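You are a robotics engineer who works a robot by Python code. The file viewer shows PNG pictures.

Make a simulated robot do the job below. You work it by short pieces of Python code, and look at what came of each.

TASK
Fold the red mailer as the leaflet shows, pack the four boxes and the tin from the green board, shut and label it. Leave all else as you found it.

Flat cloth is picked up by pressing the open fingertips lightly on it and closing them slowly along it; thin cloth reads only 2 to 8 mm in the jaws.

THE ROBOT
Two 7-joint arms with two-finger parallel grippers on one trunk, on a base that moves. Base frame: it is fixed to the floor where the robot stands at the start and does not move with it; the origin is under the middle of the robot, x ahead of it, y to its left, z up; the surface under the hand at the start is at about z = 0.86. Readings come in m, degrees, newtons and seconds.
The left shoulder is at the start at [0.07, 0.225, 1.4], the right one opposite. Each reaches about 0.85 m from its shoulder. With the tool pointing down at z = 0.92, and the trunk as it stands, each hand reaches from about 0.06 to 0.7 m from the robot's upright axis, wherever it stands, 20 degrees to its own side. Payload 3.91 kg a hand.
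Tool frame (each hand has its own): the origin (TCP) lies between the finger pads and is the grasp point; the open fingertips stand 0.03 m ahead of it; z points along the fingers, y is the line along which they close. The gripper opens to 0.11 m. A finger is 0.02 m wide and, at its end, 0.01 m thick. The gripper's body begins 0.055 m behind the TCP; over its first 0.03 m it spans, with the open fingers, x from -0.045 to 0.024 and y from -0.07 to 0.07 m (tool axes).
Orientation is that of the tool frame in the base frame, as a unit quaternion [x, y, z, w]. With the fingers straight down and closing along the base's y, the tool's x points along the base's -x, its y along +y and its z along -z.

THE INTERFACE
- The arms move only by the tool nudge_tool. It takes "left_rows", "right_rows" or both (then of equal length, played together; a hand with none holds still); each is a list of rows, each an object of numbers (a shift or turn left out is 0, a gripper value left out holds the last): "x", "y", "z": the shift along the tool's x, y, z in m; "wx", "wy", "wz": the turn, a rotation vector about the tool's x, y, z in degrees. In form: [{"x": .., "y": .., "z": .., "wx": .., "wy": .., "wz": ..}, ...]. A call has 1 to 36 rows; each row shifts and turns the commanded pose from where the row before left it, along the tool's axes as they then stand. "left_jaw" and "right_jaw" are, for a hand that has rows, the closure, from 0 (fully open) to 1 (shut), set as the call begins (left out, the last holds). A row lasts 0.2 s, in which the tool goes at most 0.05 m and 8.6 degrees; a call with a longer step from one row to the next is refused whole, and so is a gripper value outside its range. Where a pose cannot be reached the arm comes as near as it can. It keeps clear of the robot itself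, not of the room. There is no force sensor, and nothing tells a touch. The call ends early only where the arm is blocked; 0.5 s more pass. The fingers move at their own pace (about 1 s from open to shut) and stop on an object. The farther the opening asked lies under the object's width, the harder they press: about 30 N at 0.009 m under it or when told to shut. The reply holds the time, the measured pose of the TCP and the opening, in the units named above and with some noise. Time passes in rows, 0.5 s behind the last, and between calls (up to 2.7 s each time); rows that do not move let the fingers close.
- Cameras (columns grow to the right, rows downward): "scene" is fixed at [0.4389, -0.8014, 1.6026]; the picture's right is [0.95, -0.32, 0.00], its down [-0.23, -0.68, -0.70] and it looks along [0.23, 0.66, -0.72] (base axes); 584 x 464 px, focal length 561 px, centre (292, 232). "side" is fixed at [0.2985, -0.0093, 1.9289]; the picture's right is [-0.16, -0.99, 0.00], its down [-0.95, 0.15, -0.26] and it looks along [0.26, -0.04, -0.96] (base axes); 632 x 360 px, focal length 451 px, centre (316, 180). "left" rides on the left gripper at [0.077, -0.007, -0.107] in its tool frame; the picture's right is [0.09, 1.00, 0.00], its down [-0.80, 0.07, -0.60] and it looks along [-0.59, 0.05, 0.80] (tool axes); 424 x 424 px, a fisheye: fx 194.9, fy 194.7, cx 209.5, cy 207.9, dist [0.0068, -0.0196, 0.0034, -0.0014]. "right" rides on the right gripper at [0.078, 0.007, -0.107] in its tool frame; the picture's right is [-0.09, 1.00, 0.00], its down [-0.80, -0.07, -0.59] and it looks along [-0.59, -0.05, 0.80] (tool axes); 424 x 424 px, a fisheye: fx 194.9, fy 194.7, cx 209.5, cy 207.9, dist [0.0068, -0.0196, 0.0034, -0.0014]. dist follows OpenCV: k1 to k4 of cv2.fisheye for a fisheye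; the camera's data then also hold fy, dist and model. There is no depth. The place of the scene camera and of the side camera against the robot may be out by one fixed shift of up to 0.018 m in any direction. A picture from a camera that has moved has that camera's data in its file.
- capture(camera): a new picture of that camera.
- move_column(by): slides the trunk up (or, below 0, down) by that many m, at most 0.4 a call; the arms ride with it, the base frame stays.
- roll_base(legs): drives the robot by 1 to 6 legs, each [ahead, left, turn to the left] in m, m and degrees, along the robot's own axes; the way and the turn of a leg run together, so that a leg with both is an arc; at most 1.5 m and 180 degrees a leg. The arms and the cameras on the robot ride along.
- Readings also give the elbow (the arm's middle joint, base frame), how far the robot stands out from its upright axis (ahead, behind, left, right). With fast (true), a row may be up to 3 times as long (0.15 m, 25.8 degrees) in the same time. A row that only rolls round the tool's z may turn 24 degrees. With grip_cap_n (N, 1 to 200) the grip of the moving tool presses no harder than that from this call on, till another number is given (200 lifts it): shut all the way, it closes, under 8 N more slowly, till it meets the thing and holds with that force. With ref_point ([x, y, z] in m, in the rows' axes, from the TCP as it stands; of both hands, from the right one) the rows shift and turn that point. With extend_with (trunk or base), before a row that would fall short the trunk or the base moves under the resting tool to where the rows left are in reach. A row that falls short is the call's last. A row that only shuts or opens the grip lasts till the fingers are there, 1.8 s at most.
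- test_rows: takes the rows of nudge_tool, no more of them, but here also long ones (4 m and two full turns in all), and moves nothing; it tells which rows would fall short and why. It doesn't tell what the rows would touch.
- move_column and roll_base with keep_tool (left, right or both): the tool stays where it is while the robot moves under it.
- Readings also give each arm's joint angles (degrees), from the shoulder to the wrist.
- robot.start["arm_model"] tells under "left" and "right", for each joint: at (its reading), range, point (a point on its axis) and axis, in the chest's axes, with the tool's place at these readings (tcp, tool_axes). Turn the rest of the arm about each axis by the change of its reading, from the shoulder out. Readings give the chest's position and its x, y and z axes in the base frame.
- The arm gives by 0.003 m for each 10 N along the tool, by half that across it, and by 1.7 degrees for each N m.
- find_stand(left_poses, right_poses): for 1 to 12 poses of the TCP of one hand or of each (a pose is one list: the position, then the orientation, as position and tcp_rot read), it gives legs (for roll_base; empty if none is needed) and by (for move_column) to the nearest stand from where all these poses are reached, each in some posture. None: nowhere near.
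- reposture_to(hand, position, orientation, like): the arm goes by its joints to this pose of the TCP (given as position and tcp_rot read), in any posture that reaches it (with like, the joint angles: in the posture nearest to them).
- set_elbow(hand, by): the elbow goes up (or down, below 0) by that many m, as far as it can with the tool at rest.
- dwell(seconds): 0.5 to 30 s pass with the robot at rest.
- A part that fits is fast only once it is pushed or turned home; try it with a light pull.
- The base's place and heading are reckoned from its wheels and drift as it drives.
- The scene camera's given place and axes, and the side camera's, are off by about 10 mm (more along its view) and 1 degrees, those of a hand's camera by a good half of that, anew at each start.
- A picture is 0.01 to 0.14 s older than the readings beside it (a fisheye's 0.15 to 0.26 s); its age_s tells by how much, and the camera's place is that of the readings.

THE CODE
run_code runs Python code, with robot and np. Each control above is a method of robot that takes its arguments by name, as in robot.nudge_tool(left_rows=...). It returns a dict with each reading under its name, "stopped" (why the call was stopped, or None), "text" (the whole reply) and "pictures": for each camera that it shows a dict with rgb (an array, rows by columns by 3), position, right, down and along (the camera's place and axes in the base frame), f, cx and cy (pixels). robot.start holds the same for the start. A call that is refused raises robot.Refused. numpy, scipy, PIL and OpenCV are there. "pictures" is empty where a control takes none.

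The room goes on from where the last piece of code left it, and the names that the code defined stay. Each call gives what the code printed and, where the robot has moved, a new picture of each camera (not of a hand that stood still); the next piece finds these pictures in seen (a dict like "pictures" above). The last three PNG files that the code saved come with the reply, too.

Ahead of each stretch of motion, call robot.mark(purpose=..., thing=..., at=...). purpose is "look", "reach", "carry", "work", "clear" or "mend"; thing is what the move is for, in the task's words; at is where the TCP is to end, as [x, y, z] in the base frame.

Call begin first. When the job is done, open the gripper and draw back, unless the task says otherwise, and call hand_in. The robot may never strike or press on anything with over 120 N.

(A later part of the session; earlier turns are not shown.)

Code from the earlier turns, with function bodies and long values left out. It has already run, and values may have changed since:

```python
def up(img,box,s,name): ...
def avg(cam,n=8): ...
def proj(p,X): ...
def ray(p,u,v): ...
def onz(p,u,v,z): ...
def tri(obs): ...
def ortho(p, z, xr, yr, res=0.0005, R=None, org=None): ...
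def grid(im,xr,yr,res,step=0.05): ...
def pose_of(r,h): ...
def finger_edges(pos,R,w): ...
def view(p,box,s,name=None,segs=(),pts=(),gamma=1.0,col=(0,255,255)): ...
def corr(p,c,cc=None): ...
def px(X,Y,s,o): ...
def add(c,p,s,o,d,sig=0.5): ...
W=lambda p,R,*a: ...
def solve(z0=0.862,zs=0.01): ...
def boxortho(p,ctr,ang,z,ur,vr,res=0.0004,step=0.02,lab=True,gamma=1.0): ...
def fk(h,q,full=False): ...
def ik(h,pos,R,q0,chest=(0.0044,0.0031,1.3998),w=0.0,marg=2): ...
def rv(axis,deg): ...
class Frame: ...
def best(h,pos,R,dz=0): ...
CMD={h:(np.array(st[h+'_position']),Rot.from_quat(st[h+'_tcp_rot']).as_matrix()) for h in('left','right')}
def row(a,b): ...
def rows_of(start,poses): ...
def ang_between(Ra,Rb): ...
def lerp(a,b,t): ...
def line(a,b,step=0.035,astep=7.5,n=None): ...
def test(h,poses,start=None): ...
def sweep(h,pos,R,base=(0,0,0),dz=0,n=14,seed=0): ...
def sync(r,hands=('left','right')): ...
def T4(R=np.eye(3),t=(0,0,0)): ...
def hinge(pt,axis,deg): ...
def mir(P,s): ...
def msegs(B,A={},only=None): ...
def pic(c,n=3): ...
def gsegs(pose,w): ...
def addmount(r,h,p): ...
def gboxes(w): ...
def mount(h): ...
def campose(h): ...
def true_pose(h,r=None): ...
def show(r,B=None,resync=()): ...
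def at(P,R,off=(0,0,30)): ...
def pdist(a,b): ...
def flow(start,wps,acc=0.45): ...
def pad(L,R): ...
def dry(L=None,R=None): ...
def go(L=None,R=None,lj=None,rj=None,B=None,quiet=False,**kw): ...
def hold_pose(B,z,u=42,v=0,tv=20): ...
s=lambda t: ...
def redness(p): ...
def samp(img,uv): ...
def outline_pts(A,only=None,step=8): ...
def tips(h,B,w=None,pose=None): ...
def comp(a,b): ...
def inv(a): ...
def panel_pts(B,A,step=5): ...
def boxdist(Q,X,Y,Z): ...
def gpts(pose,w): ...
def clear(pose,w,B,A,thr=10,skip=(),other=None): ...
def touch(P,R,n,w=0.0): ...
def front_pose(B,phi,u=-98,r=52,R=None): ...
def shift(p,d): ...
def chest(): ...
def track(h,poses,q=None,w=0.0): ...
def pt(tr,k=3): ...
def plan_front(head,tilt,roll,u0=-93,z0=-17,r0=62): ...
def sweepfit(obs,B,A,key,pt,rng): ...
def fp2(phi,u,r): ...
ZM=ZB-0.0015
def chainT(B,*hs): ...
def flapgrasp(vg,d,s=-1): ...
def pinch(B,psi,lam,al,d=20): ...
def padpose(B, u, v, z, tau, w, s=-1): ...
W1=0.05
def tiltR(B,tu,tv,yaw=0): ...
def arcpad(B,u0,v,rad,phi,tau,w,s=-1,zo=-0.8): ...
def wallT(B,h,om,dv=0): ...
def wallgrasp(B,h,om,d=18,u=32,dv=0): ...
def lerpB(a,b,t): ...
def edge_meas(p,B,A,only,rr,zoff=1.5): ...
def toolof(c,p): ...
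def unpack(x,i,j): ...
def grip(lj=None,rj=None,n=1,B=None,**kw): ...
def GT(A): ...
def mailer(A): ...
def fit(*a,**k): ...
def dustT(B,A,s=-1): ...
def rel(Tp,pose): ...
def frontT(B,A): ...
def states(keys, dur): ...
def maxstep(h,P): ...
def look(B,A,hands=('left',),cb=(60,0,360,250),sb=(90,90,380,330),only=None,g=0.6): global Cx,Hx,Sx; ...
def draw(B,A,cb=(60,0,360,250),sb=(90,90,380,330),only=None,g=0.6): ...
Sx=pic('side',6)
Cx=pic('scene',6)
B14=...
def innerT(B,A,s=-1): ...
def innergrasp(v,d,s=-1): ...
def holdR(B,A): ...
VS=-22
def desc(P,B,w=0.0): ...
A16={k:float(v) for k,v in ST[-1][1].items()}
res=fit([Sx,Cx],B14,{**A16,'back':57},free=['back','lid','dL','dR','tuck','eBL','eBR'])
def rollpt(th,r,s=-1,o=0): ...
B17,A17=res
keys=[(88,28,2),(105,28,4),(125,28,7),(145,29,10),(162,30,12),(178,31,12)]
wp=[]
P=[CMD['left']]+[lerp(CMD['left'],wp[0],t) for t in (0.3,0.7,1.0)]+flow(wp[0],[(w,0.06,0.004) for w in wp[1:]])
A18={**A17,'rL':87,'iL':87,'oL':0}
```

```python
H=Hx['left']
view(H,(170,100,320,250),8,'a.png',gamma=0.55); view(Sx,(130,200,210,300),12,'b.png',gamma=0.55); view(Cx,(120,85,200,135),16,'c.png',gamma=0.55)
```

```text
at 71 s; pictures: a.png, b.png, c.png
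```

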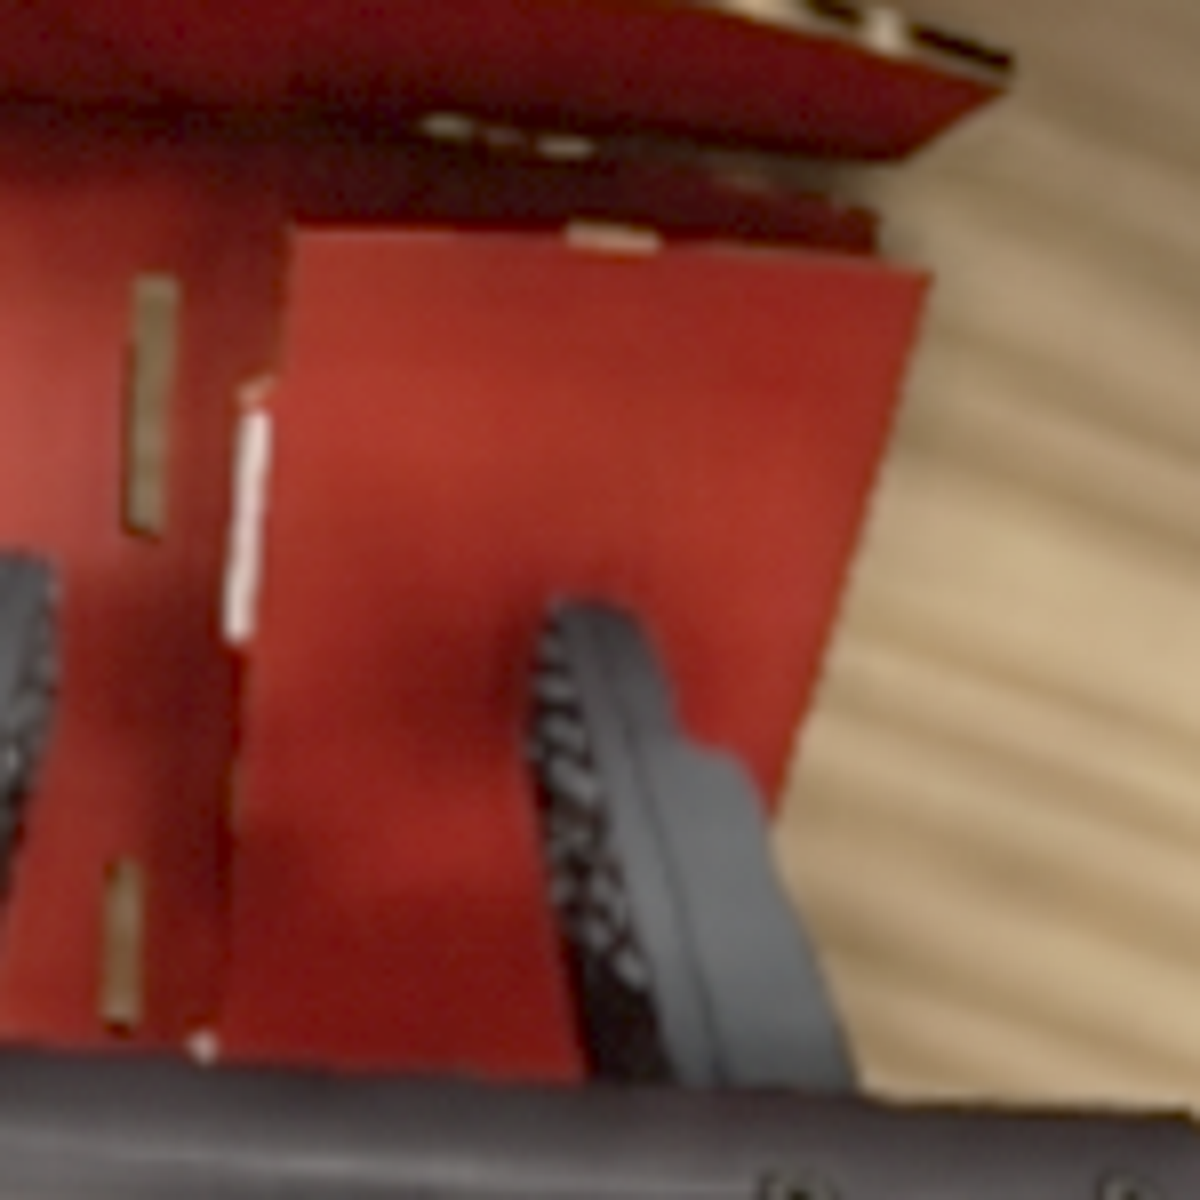

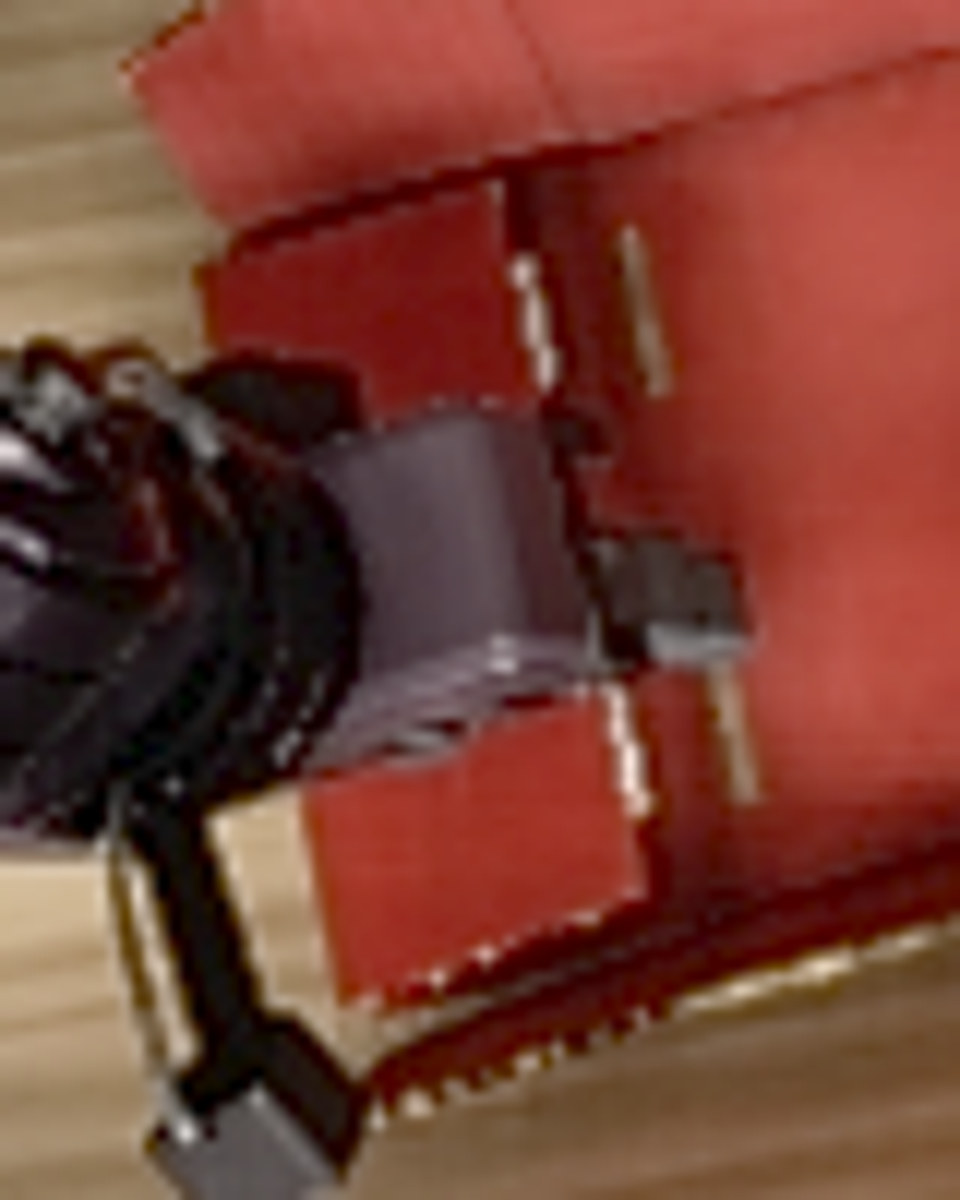

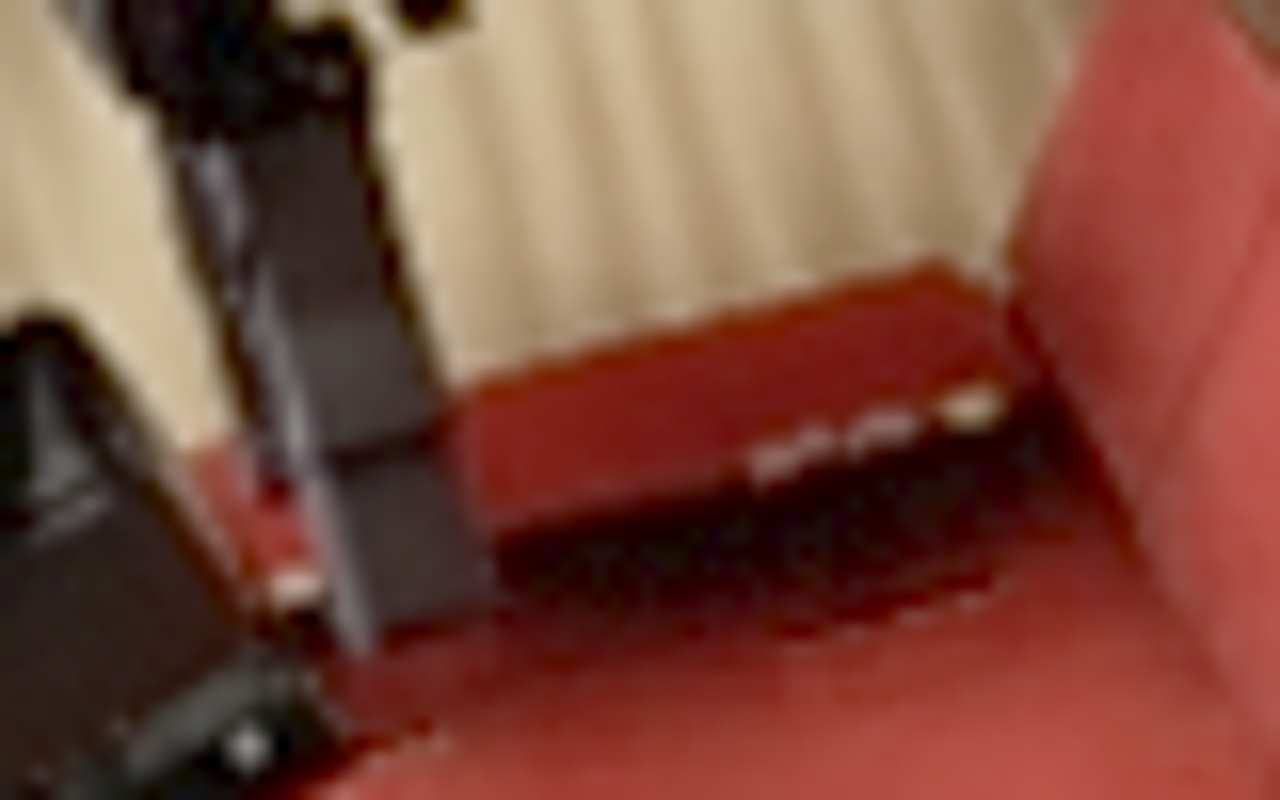

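```python
h=lambda X,Y:(H,)+px(X,Y,8,(170,100)); s_=lambda X,Y:(Sx,)+px(X,Y,12,(130,200)); c_=lambda X,Y:(Cx,)+px(X,Y,16,(120,85))
for n,o in [('free front',[h(293,232),s_(647,890)]),('hinge front',[h(932,272),s_(340,1005)]),('hinge back',[s_(197,268),c_(938,260)]),('free back',[s_(500,180),c_(1005,400)]),('tab b',[s_(540,390),c_(755,465),h(203,1045)]),('slot f',[h(157,280),s_(745,800)]),('slot b',[h(122,1025),s_(628,228)]),('slot b2',[h(125,862),s_(662,395)])]:
    X,e=tri(o); print(n,np.round(B17.inv(X),1),e)
for n,o in [('outer corner',h(880,212)),('slot',h(157,280)),('slot',h(145,535)),('slot',h(125,862)),('slot',h(122,1025)),('slot l',h(130,400)),('slot r',h(172,400))]:
    print(n,np.round(B17.inv(onz(*o,ZM+0.001)),1))
print(tips('left',B17).round(1))
```

```text
free front [-127.1  -69.5   21.9] [array([-0. , -0.3]), array([-0. , -0.1])]
hinge front [-184.4  -75.4   22.4] [array([0.8, 2.1]), array([0.5, 0.5])]
hinge back [-191.1   74.6    0.5] [array([0. , 0.1]), array([ 0.1, -0. ])]
free back [-126.7   68.1   18. ] [array([0.2, 0.9]), array([ 0.9, -0.4])]
tab b [-125.4   29.3   20.8] [array([ 0.6, -0.9]), array([-0.4, -0.8]), array([ 1. , -1.8])]
slot f [-109.9  -56.9    4.3] [array([0.1, 1. ]), array([0.2, 0.3])]
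slot b [-108.3   58.5   -4.5] [array([1.3, 1.6]), array([1. , 0.4])]
slot b2 [-1.087e+02  2.370e+01 -1.000e-01] [array([0.8, 1.2]), array([0.6, 0.3])]
outer corner [-181.5  -77.4    1. ]
slot [-108.8  -56.8    1. ]
slot [-109.   -26.1    1. ]
slot [-108.1   21.5    1. ]
slot [-108.2   51.     1. ]
slot l [-106.5  -42.5    1. ]
slot r [-111.3  -43.2    1. ]
[[ -97.6  -12.9   23.6]
 [ -97.6  -32.9   23.6]
 [-106.4  -12.9   21.8]
 [-106.4  -32.9   21.8]
 [-155.3  -12.9   11.8]
 [-155.3  -32.9   11.8]
 [-164.1  -12.9    9.9]
 [-164.1  -32.9   10. ]]
at 71 s; pictures: none, as the robot has not moved
```

```python
def earT(B,A,wall,s):
    n='L' if s<0 else 'R'
    W=hinge((0,-76,0),(-1,0,0),A['front']) if wall=='F' else hinge((0,76,0),(1,0,0),A['back'])
    return chainT(B,GT(A),W,hinge((s*114.5,0,0),(0,-s,0),A.get('e'+wall+n,0)))
def earpose(B,A,wall,s,a,r,h,R,w=0.0):
    key='e'+wall+('L' if s<0 else 'R'); Ax={**A,key:a}; o,M=earT(B,Ax,wall,s); sg=-1 if wall=='F' else 1
    Q=o+M@np.array([s*(114.5+r),sg*(76+h),0])/1000; n=-M[:,2]; nh=n.copy(); nh[2]=0; nh/=np.linalg.norm(nh)
    pts=panel_pts(B,Ax)[key]
    for d in np.arange(70,0,-0.5):
        P=at(Q+nh*d/1000,R); q=(pts-P[0])@R*1000
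        if min(boxdist(q,X,Y,Z).min() for _,X,Y,Z in gboxes(w))<=1.6: break
    return P,Ax
B18=Frame(*(B17.p(1.5,0,0)[:2]),B17.ang,ZM)
A19={**A17,'rL':10,'iL':80,'oL':0,'back':62}
wf=[]
for a,r_,h_,tu,tv in [(0,47,28,14,14),(25,45,28,14,14),(50,45,26,15,12),(75,46,24,17,10),(100,48,22,20,8),(120,50,22,22,8),(136,52,22,24,8)]:
    P_,Ax=earpose(B18,A19,'F',-1,a,r_,h_,tiltR(B18,tu,tv)); wf.append(P_)
    print(a,np.round(B18.inv(P_[0]+P_[1][:,2]*0.03),1),clear(P_,0,B18,Ax,10,other=(CMD['right'],0.003)))
desc([wf[0],CMD['left']],B18)
```

```text
0 [-161.5  -99.2   26.6] {'tip/eFL': 2.1, 'fing/eFL': 1.4}
25 [-161.9  -80.    32.5] {'tip/eFL': 2.7, 'fing/eFL': 1.5}
50 [-155.1  -60.6   35.4] {'tip/eFL': 2.4, 'fing/eFL': 1.2}
75 [-137.5  -44.    36.6] {'tip/eFL': 1.4, 'fing/eFL': 1.9}
100 [-117.   -36.    35.5] {'tip/eFL': 1.6, 'fing/eFL': 5.4}
120 [-99.6 -36.1  34.3] {'tip/eFL': 1.4, 'fing/eFL': 6.4}
136 [-86.4 -39.3  32.1] {'tip/eFL': 1.5, 'fing/eFL': 7.7}
tcp [-168.7 -106.3   54.9] tip [-161.5  -99.2   26.6] z [ 0.24  0.24 -0.94] y [-0.97  0.03 -0.24] x [ 0.03 -0.97 -0.24]
tcp [-139.   -22.    44.6] tip [-132.7  -22.    15.3] z [ 0.21 -0.   -0.98] y [-0.98  0.   -0.21] x [ 0. -1.  0.]
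at 71 s; pictures: none, as the robot has not moved
```

```python
p_up=at(B18.p(-142,-58,84),tiltR(B18,13,6))
Pa=flow(CMD['left'],[(at(B18.p(-142,-28,55),tiltR(B18,12,2)),0.16,0.02),(p_up,0.16)])
over=at(B18.p(-160,-124,82),tiltR(B18,14,14)); down=at(B18.p(-162,-110,28),tiltR(B18,14,14))
Pb=flow(p_up,[(over,0.16,0.025),(down,0.12,0.008)]+[(w,0.09,0.006) for w in wf[1:]])
print(len(Pa),len(Pb)); pt(track('left',Pa+Pb),2)
for p in Pb[:7]: print(np.round(B18.inv(p[0]+p[1][:,2]*0.03)),clear(p,0.0,B18,{**A19,'eFL':0},10))
print(dry(L=Pa+Pb))
```

```text
4 12
   [63, 48, -84, 105, -69, -15, 148] 0.0 0.0
   [65, 54, -82, 119, -72, -18, 155] 0.0 0.0
   [64, 58, -82, 127, -70, -22, 158] 0.0 0.0
   [57, 67, -86, 137, -60, -36, 154] 0.0 0.0
   [54, 66, -89, 130, -50, -37, 143] 0.0 0.0
   [57, 63, -87, 125, -54, -31, 144] 0.0 0.0
   [59, 58, -85, 118, -56, -24, 145] 0.0 0.0
   [58, 54, -84, 114, -53, -20, 144] 0.0 0.0
   [57, 53, -84, 114, -51, -20, 143] 0.0 0.0
[-146.  -73.   83.] {}
[-154. -100.   83.] {}
[-160. -119.   68.] {}
[-161. -114.   45.] {}
[-162. -103.   29.] {'tip/eFL': 5.5, 'fing/eFL': 4.8}
[-162.  -86.   32.] {'tip/eFL': -4.2, 'fing/eFL': -6.9}
[-158.  -69.   34.] {'tip/eFL': 6.8, 'fing/eFL': 8.3}
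every row is in reach
at 71 s; pictures: scene, side
```

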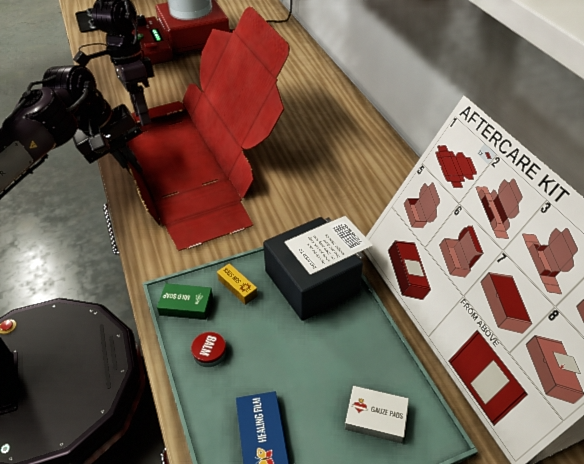

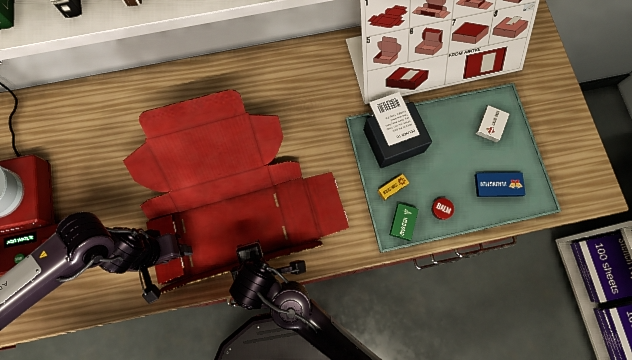

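```python
robot.mark(purpose='reach',thing='front left ear of the red mailer',at=[float(x) for x in wf[0][0]])
r=go(L=Pa,B=B18)
look(B18,A19,cb=(80,40,260,190),sb=(100,170,280,330))
```

```text
left pos [0.4157 0.2934 0.9763] ('box', [-148.3, -61.6, 115.3]) err [ 0.4 -0.5  2.2] rot [-0.1 -0.1 -0.2] w 0.0496 q [66.0, 56.1, -81.6, 123.6, -72.5, -18.8, 158.4]
right pos [0.4085 0.1056 0.9068] ('box', [37.2, -91.7, 45.8]) err [ 3.8 -2.8  2.2] rot [0.3 0.2 0.1] w 0.0024 q [-4.7, 16.6, -37.9, 117.4, -12.0, -87.7, -44.0]
t 72.3 chest [0.0337, 0.1526, 1.3204] base [0.0292, 0.1534, -0.1]
at 72 s; pictures: scene, left, side, a.png, b.png, c.png
```

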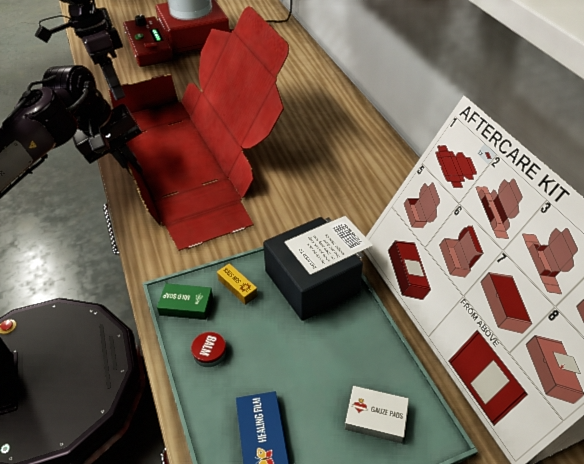

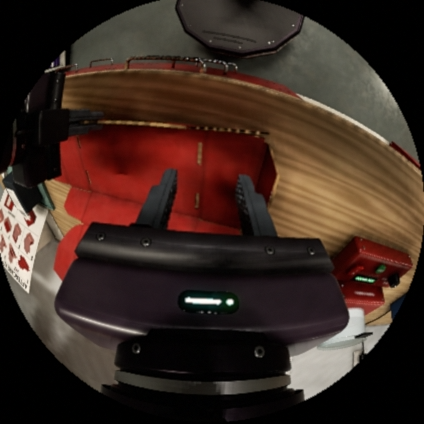

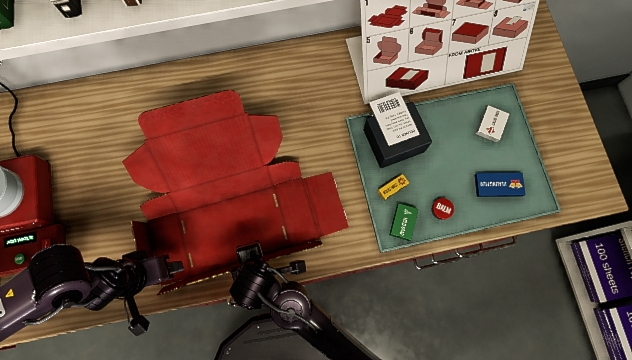

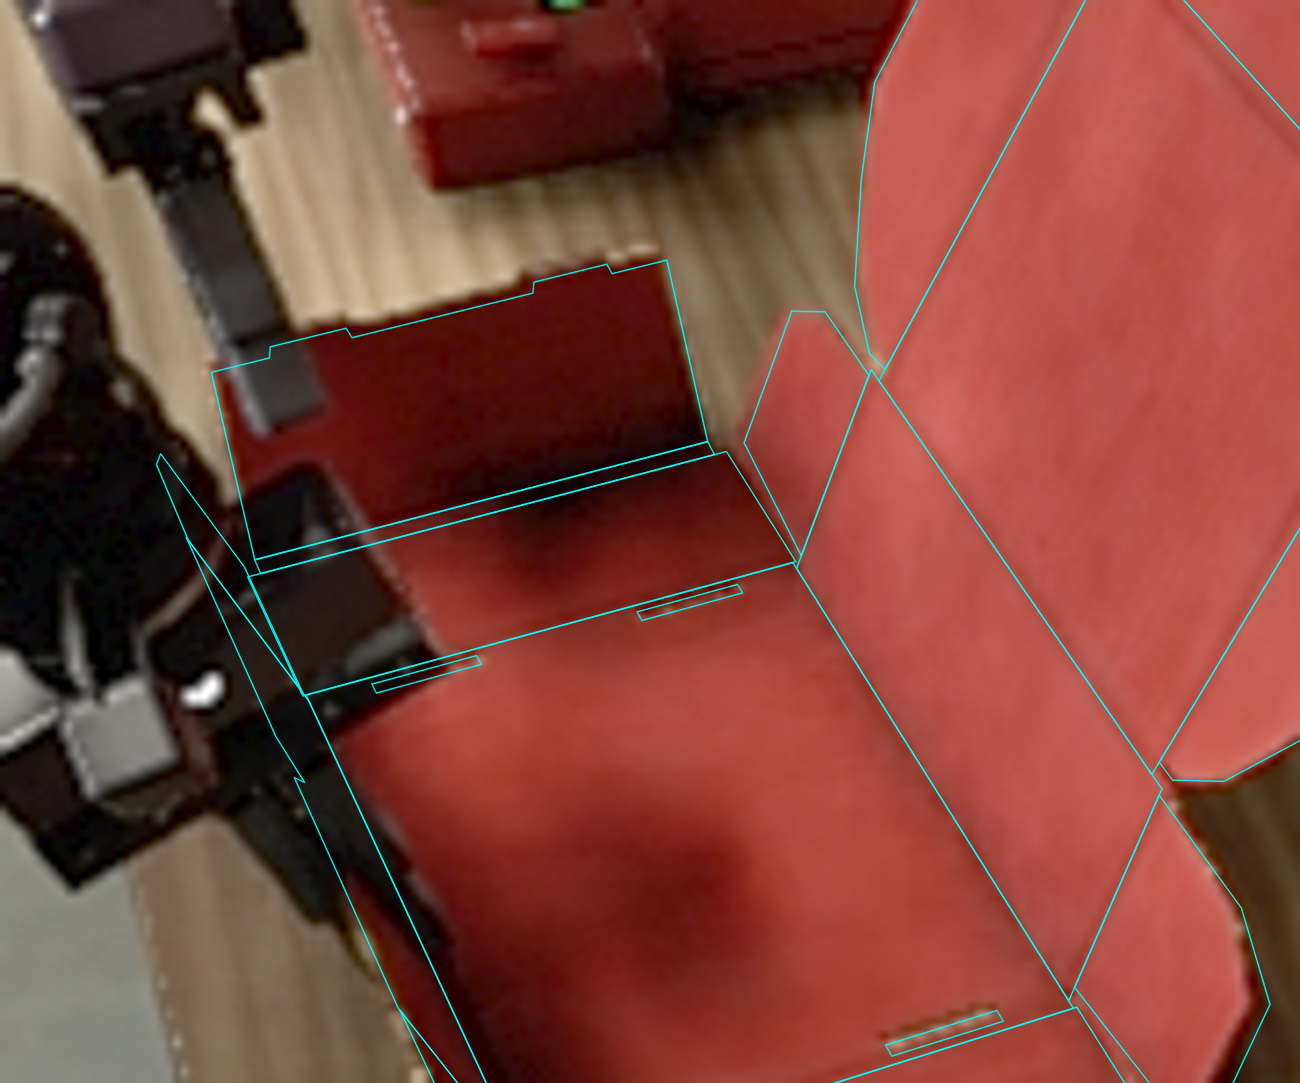

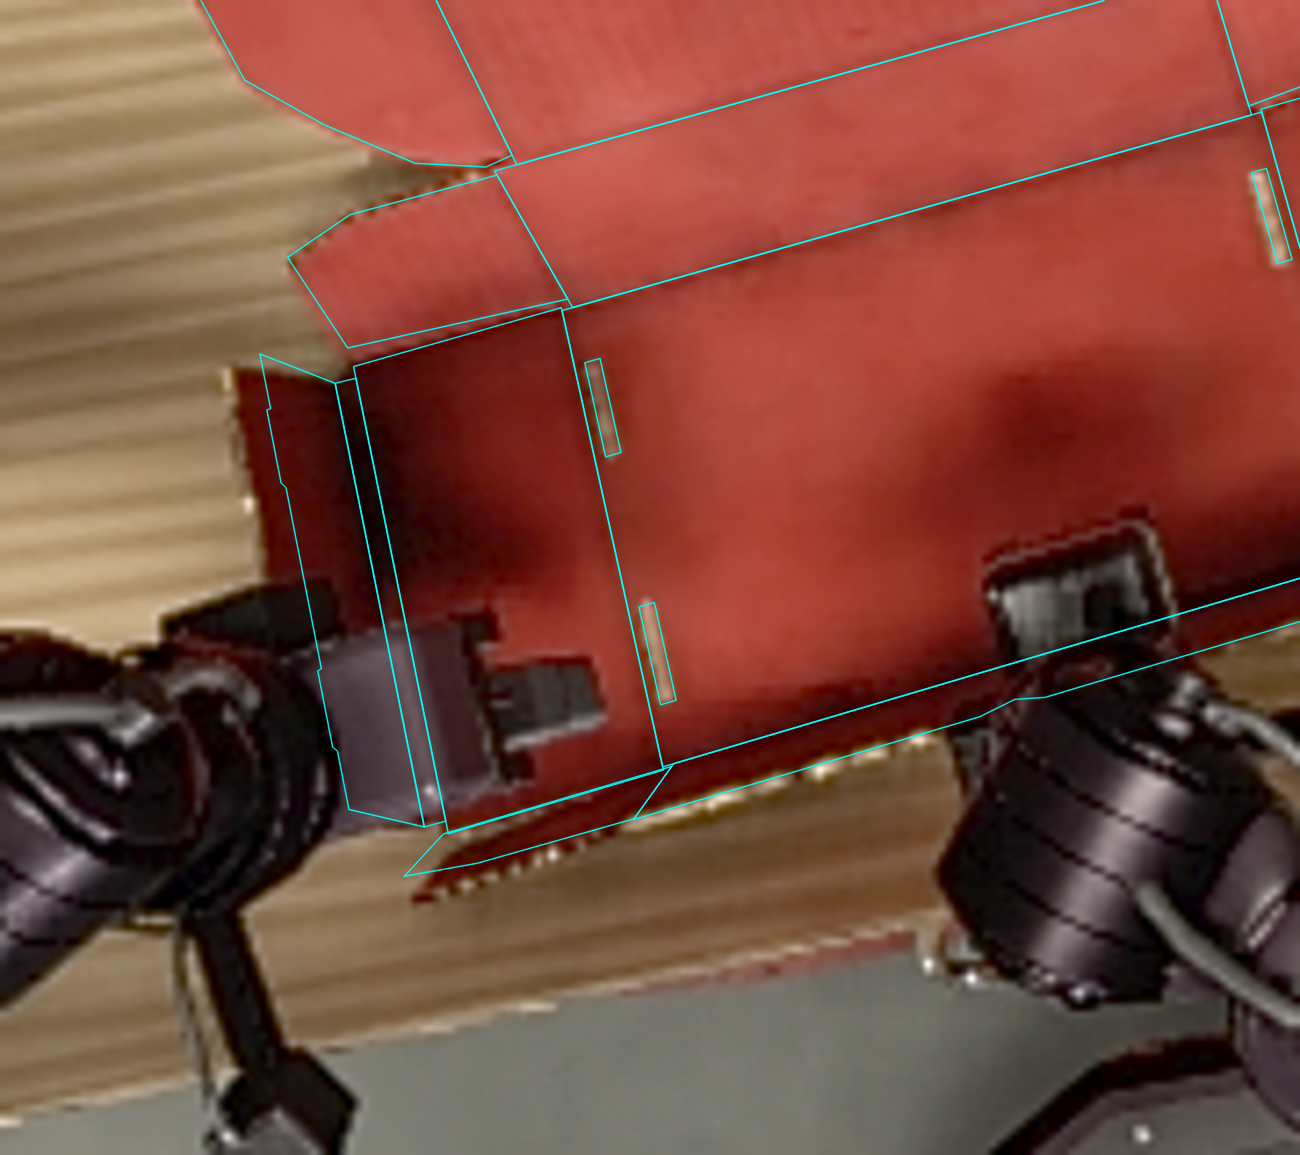

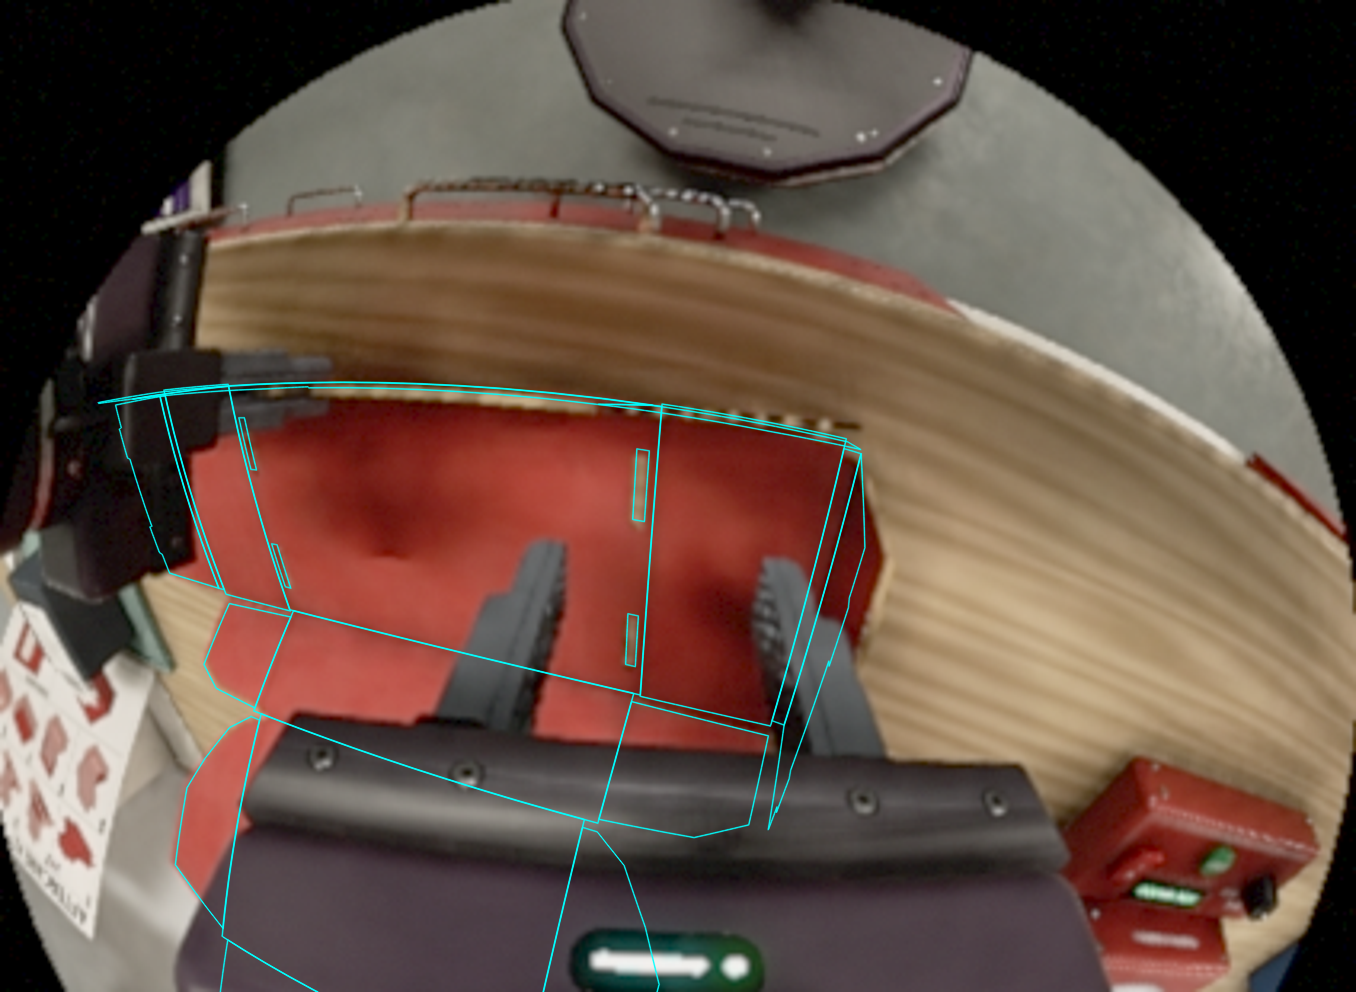

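```python
A19.update(iL=70,front=71,eFL=-4)
over=at(B18.p(-160,-131,82),tiltR(B18,14,14)); down=at(B18.p(-162,-117,28),tiltR(B18,14,14))
Pb=flow(CMD['left'],[(over,0.16,0.025),(down,0.12,0.008)]+[(w,0.09,0.006) for w in wf[1:]])
for p in Pb[:6]: print(np.round(B18.inv(p[0]+p[1][:,2]*0.03)),clear(p,0.0,B18,A19,10))
robot.mark(purpose='work',thing='front left ear of the red mailer',at=[float(x) for x in Pb[-1][0]])
r=go(L=Pb,lj=1,B=B18)
look(B18,{**A19,'eFL':136},cb=(80,40,260,190),sb=(100,170,280,330))
```

```text
[-146.  -72.   84.] {}
[-152.  -99.   83.] {}
[-159. -124.   76.] {}
[-161. -123.   53.] {}
[-162. -117.   31.] {}
[-162. -100.   30.] {'tip/eFL': -2.2, 'fing/eFL': -3.1}
left pos [0.4394 0.2449 0.9213] ('box', [-97.3, -44.0, 60.3]) err [ 1.2 -0.6  1.1] rot [-0.1  0.   0.3] w 0.0 q [57.0, 52.8, -84.5, 114.4, -51.1, -21.2, 144.2]
right pos [0.4095 0.107  0.9061] ('box', [36.0, -90.5, 45.1]) err [ 2.5 -1.6  1.5] rot [ 0.4  0.3 -0.1] w 0.0024 q [-4.7, 16.6, -37.9, 117.3, -11.9, -87.5, -43.8]
t 76.0 chest [0.0337, 0.1528, 1.3208] base [0.0292, 0.1534, -0.1]
at 76 s; pictures: scene, left, side, a.png, b.png, c.png
```

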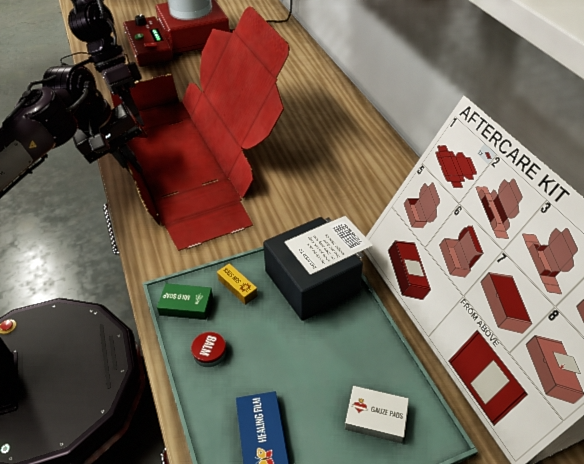

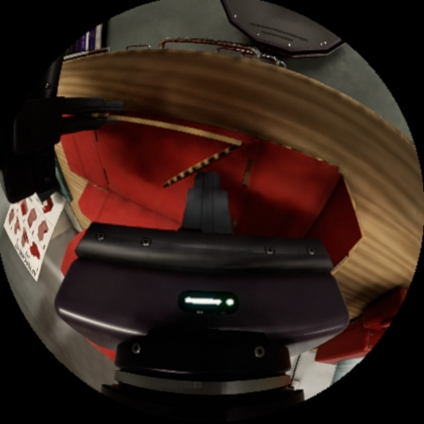

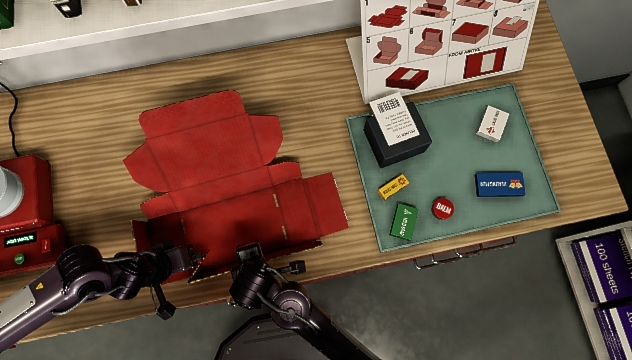

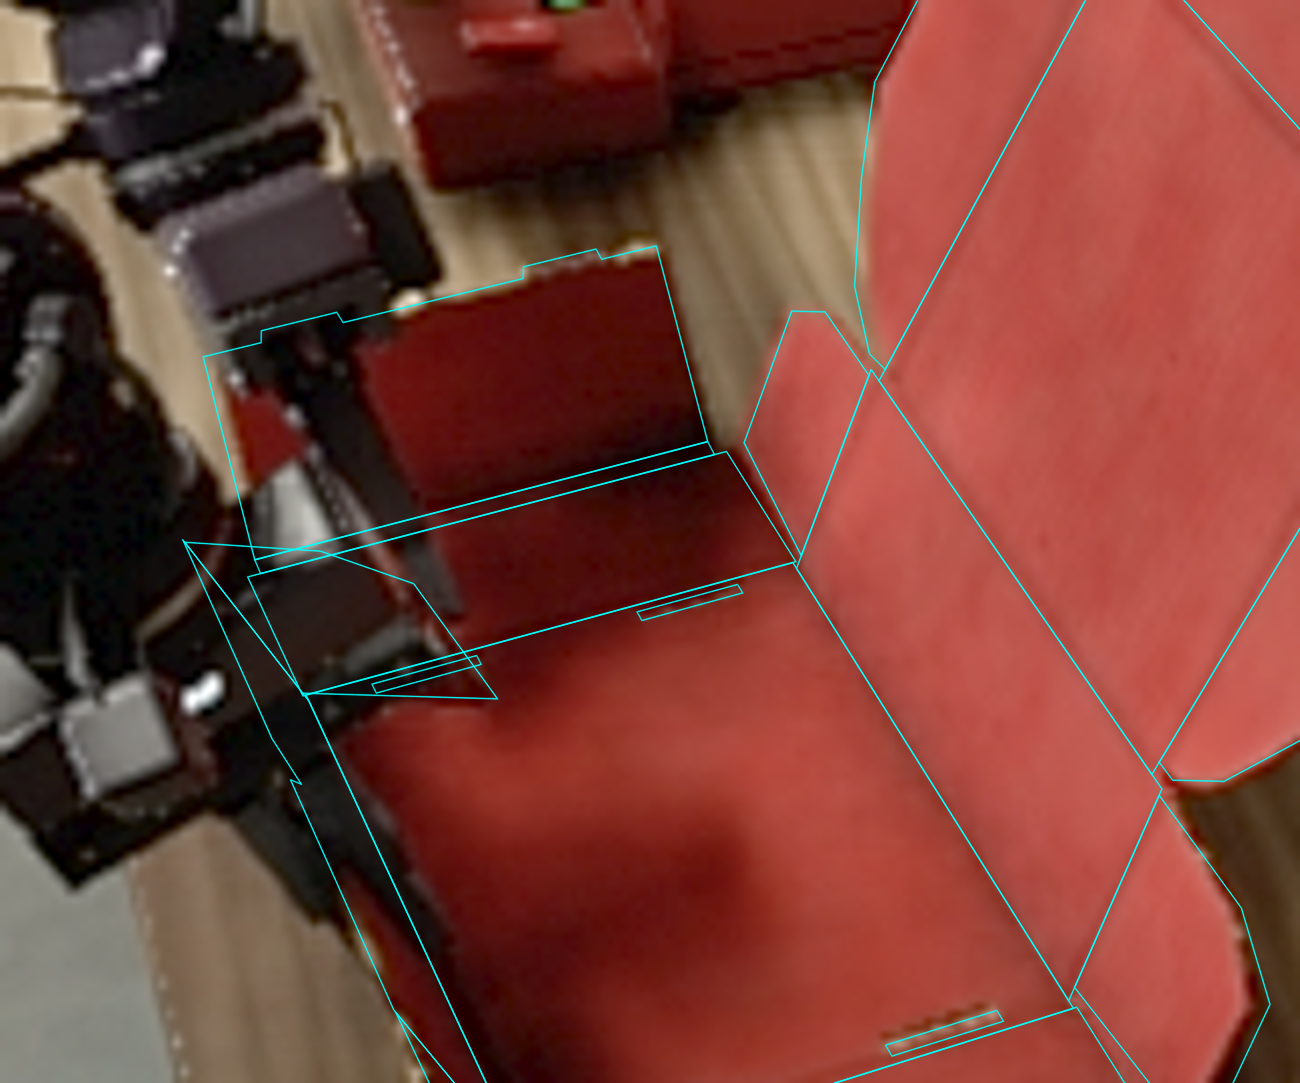

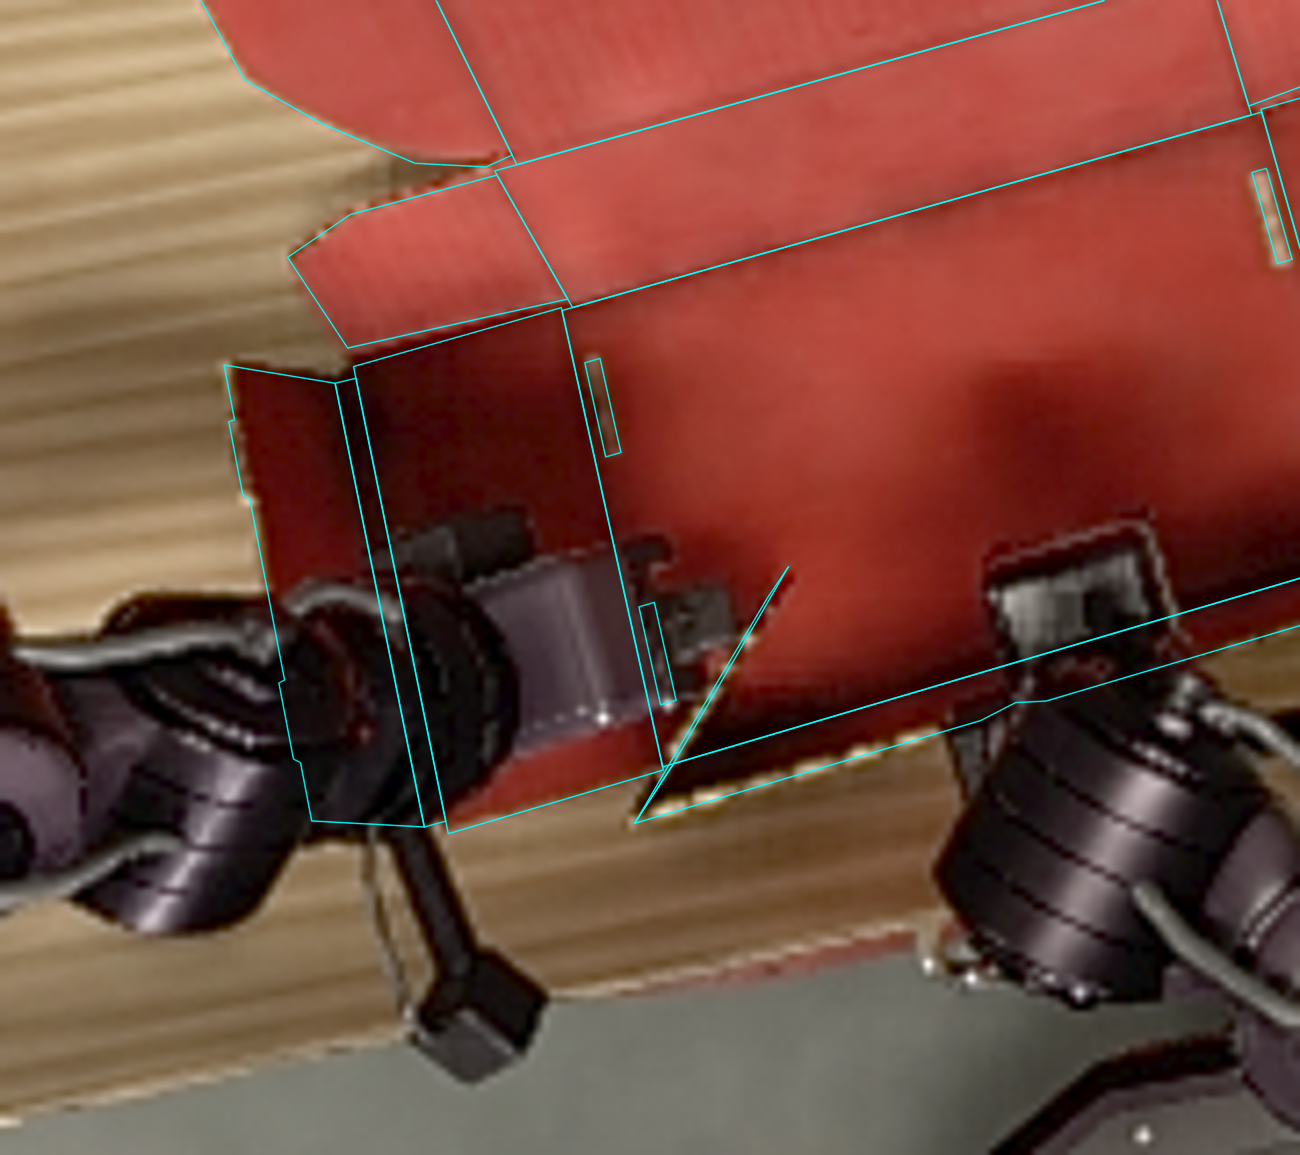

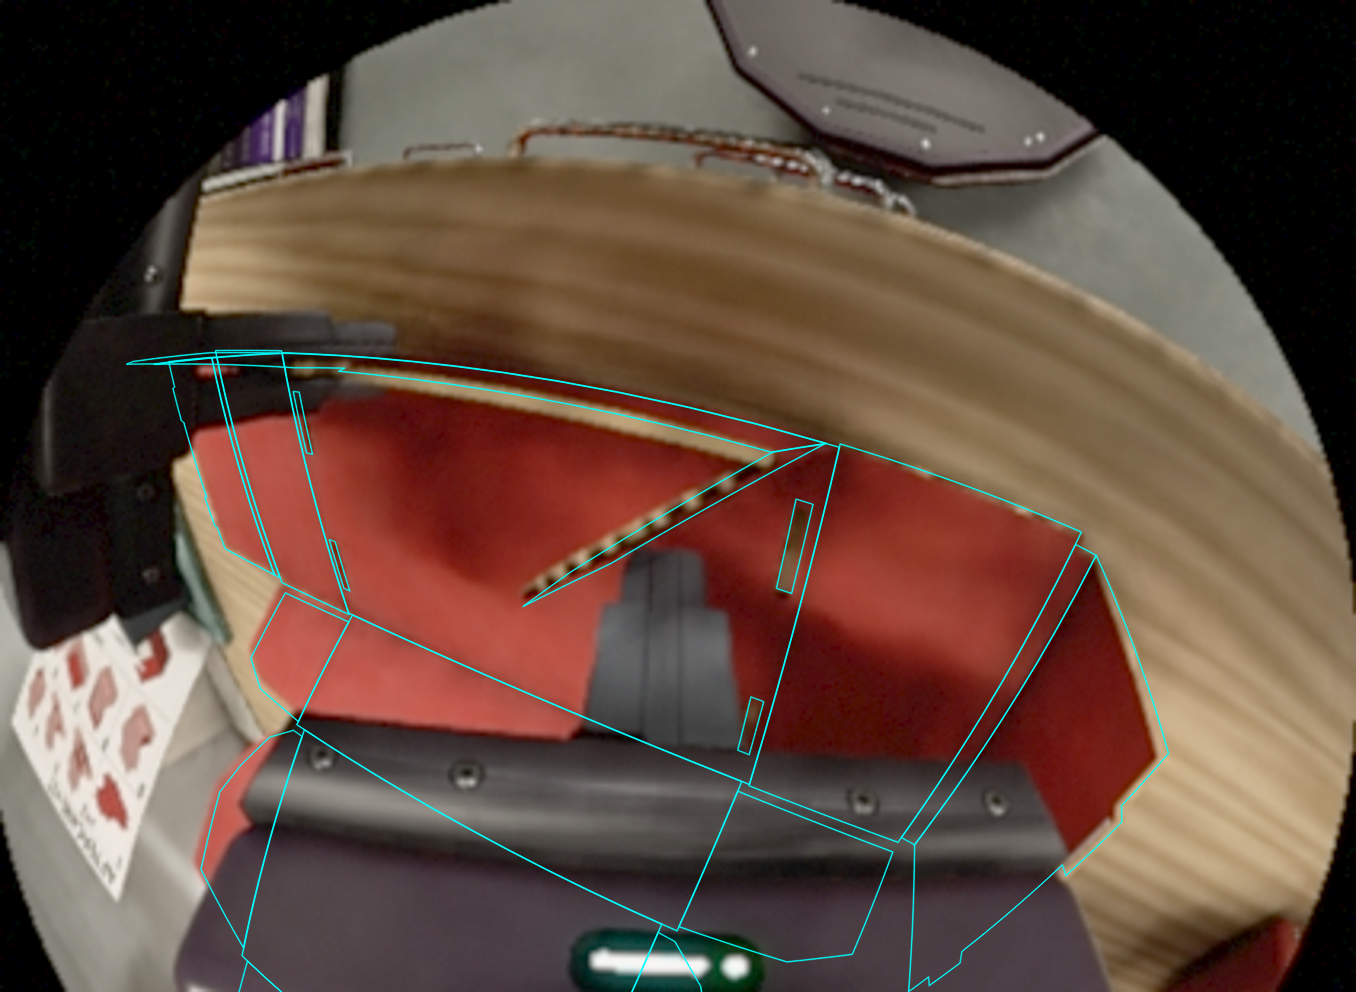

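```python
A20={**A19,'eFL':66}
wb=[]
for a,bk,r_,h_,tu,tv in [(0,62,55,30,40,0),(20,70,54,28,36,0),(45,70,52,24,28,0),(70,66,50,20,22,0),(95,62,50,18,20,0),(118,59,51,18,20,0),(137,57,52,18,22,0)]:
    P_,Ax=earpose(B18,{**A20,'back':bk},'B',-1,a,r_,h_,tiltR(B18,tu,tv)); wb.append(P_)
    print(a,np.round(B18.inv(P_[0]+P_[1][:,2]*0.03),1),clear(P_,0,B18,Ax,14,other=(CMD['right'],0.003)))
w1=at(B18.p(-118,5,52),tiltR(B18,25,5)); w2=at(B18.p(-172,75,84),tiltR(B18,36,0)); w3=at(B18.p(-186,132,78),tiltR(B18,40,0)); w4=at(B18.p(-172,130,34),tiltR(B18,40,0))
Pc=flow(CMD['left'],[(w1,0.14,0.02),(w2,0.18,0.03),(w3,0.18,0.025),(w4,0.12,0.008)])
Pd=flow(CMD['left'],[(w1,0.14,0.02),(w2,0.18,0.03),(w3,0.18,0.025),(w4,0.12,0.008)]+[(w,0.09,0.006) for w in wb[1:]])
for p in Pd[:14]: print(np.round(B18.inv(p[0]+p[1][:,2]*0.03)),clear(p,0.0,B18,A20,14), 'jar',round(np.hypot(*((p[0]-p[1][:,2]*0.2)[:2]-[0.65,0.65])),3))
pt(track('left',Pd),3); print(dry(L=Pd))
```

```text
0 [-169.5  114.6   26.5] {'tip/eBL': 2.2, 'fing/eBL': 1.3, 'body/dL': 13.7}
20 [-172.1   85.9   32.6] {'tip/eBL': 4.1, 'fing/eBL': 1.6, 'body/dL': 13.1, 'tip/iL': 9.7, 'fing/iL': 4.9}
45 [-162.9   60.6   35.1] {'tip/eBL': 2.5, 'fing/eBL': 1.4, 'fing/iL': 7.1}
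70 [-143.    45.    37.4] {'tip/eBL': 1.2, 'fing/eBL': 2.1}
95 [-120.1   39.7   39.3] {'tip/eBL': 1.5, 'fing/eBL': 4.9}
118 [-100.6   42.1   38.6] {'tip/eBL': 1.3, 'fing/eBL': 8.2}
137 [-85.8  47.7  34.4] {'tip/eBL': 1.5, 'fing/eBL': 12.5}
[-95. -27.  38.] {'fing/eFL': 10.8} jar 0.392
[-110.   -7.   47.] {'fing/eFL': 12.3} jar 0.362
[-126.   16.   57.] {} jar 0.325
[-146.   41.   68.] {} jar 0.279
[-164.   67.   79.] {} jar 0.234
[-178.   98.   81.] {} jar 0.195
[-183.  127.   71.] {} jar 0.169
[-177.  131.   48.] {'tip/eBL': 12.5} jar 0.171
[-172.  121.   34.] {'tip/eBL': 3.6, 'fing/eBL': 8.1} jar 0.182
[-172.  104.   33.] {'tip/eBL': -4.0, 'fing/eBL': 5.4} jar 0.196
[-172.   86.   33.] {'tip/eBL': 1.0, 'fing/eBL': 10.5, 'tip/iL': 10.1, 'fing/iL': 5.0} jar 0.211
[-168.   75.   34.] {'tip/eBL': 10.7, 'tip/iL': 13.2, 'fing/iL': -0.9} jar 0.228
[-165.   66.   35.] {'fing/iL': 5.1} jar 0.246
[-158.   57.   36.] {'fing/iL': 13.4} jar 0.266
   [58, 53, -84, 112, -52, -17, 142] 0.0 0.0
   [63, 57, -80, 98, -56, 5, 133] 0.0 0.0
   [67, 48, -82, 68, -59, 26, 117] 0.0 0.0
   [63, 49, -82, 73, -55, 21, 119] 0.0 0.0
   [63, 52, -83, 86, -57, 9, 127] 0.0 0.0
   [66, 47, -84, 92, -63, -2, 136] 0.0 0.0
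   [66, 40, -84, 88, -62, -3, 139] 0.0 0.0
   [66, 40, -84, 88, -62, -3, 139] 0.0 0.0
every row is in reach
at 76 s; pictures: scene, side
```

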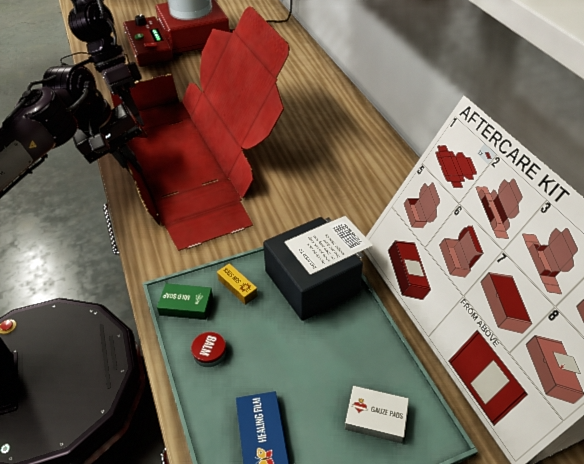

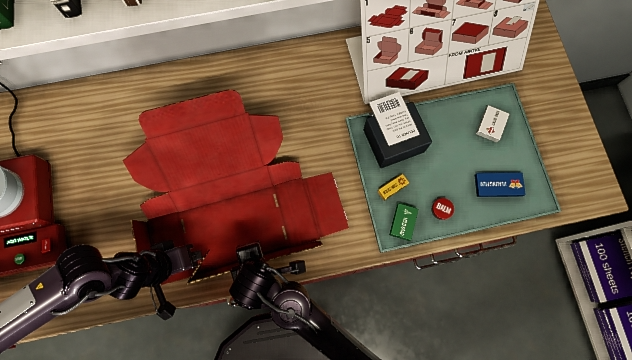

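```python
wb=[]
for a,bk,r_,h_,tu,tv in [(0,62,53,30,39,0),(20,70,48,28,29,3),(45,70,48,24,21,4),(70,66,49,20,19,3),(95,62,50,18,20,0),(118,59,51,18,20,0),(137,57,52,18,22,0)]:
    P_,Ax=earpose(B18,{**A20,'back':bk},'B',-1,a,r_,h_,tiltR(B18,tu,tv)); wb.append(P_)
    print(a,np.round(B18.inv(P_[0]+P_[1][:,2]*0.03),1),clear(P_,0,B18,Ax,14,other=(CMD['right'],0.003)))
robot.mark(purpose='reach',thing='back left ear of the red mailer',at=[float(x) for x in w4[0]])
r=go(L=Pc,B=B18)
look(B18,A20,cb=(80,40,260,190),sb=(100,150,280,310))
```

```text
0 [-167.5  115.1   26.5] {'tip/eBL': 3.4, 'fing/eBL': 1.4, 'body/dL': 9.9}
20 [-167.6   90.7   31.9] {'tip/eBL': 5.0, 'fing/eBL': 1.4, 'body/dL': 7.8, 'fing/iL': 8.1}
45 [-161.9   65.    34.2] {'tip/eBL': 4.4, 'fing/eBL': 1.3, 'fing/iL': 13.4}
70 [-143.1   46.    37. ] {'tip/eBL': 1.4, 'fing/eBL': 1.2}
95 [-120.1   39.7   39.3] {'tip/eBL': 1.5, 'fing/eBL': 4.9}
118 [-100.6   42.1   38.6] {'tip/eBL': 1.3, 'fing/eBL': 8.2}
137 [-85.8  47.7  34.4] {'tip/eBL': 1.5, 'fing/eBL': 12.5}
left pos [0.5999 0.358  0.9192] ('box', [-189.9, 129.1, 58.2]) err [ 1.4 -0.9  1.2] rot [-0.2 -0.2  0.1] w 0.0 q [63.3, 45.2, -80.9, 64.7, -56.1, 24.5, 115.3]
right pos [0.4089 0.1077 0.9068] ('box', [35.2, -91.0, 45.8]) err [ 1.7 -2.   2.2] rot [0.3 0.3 0.2] w 0.0024 q [-5.0, 16.6, -37.8, 117.3, -12.1, -87.2, -44.1]
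t 78.8 chest [0.0349, 0.1522, 1.3211] base [0.0292, 0.1535, -0.1]
at 79 s; pictures: scene, left, side, a.png, b.png, c.png
```

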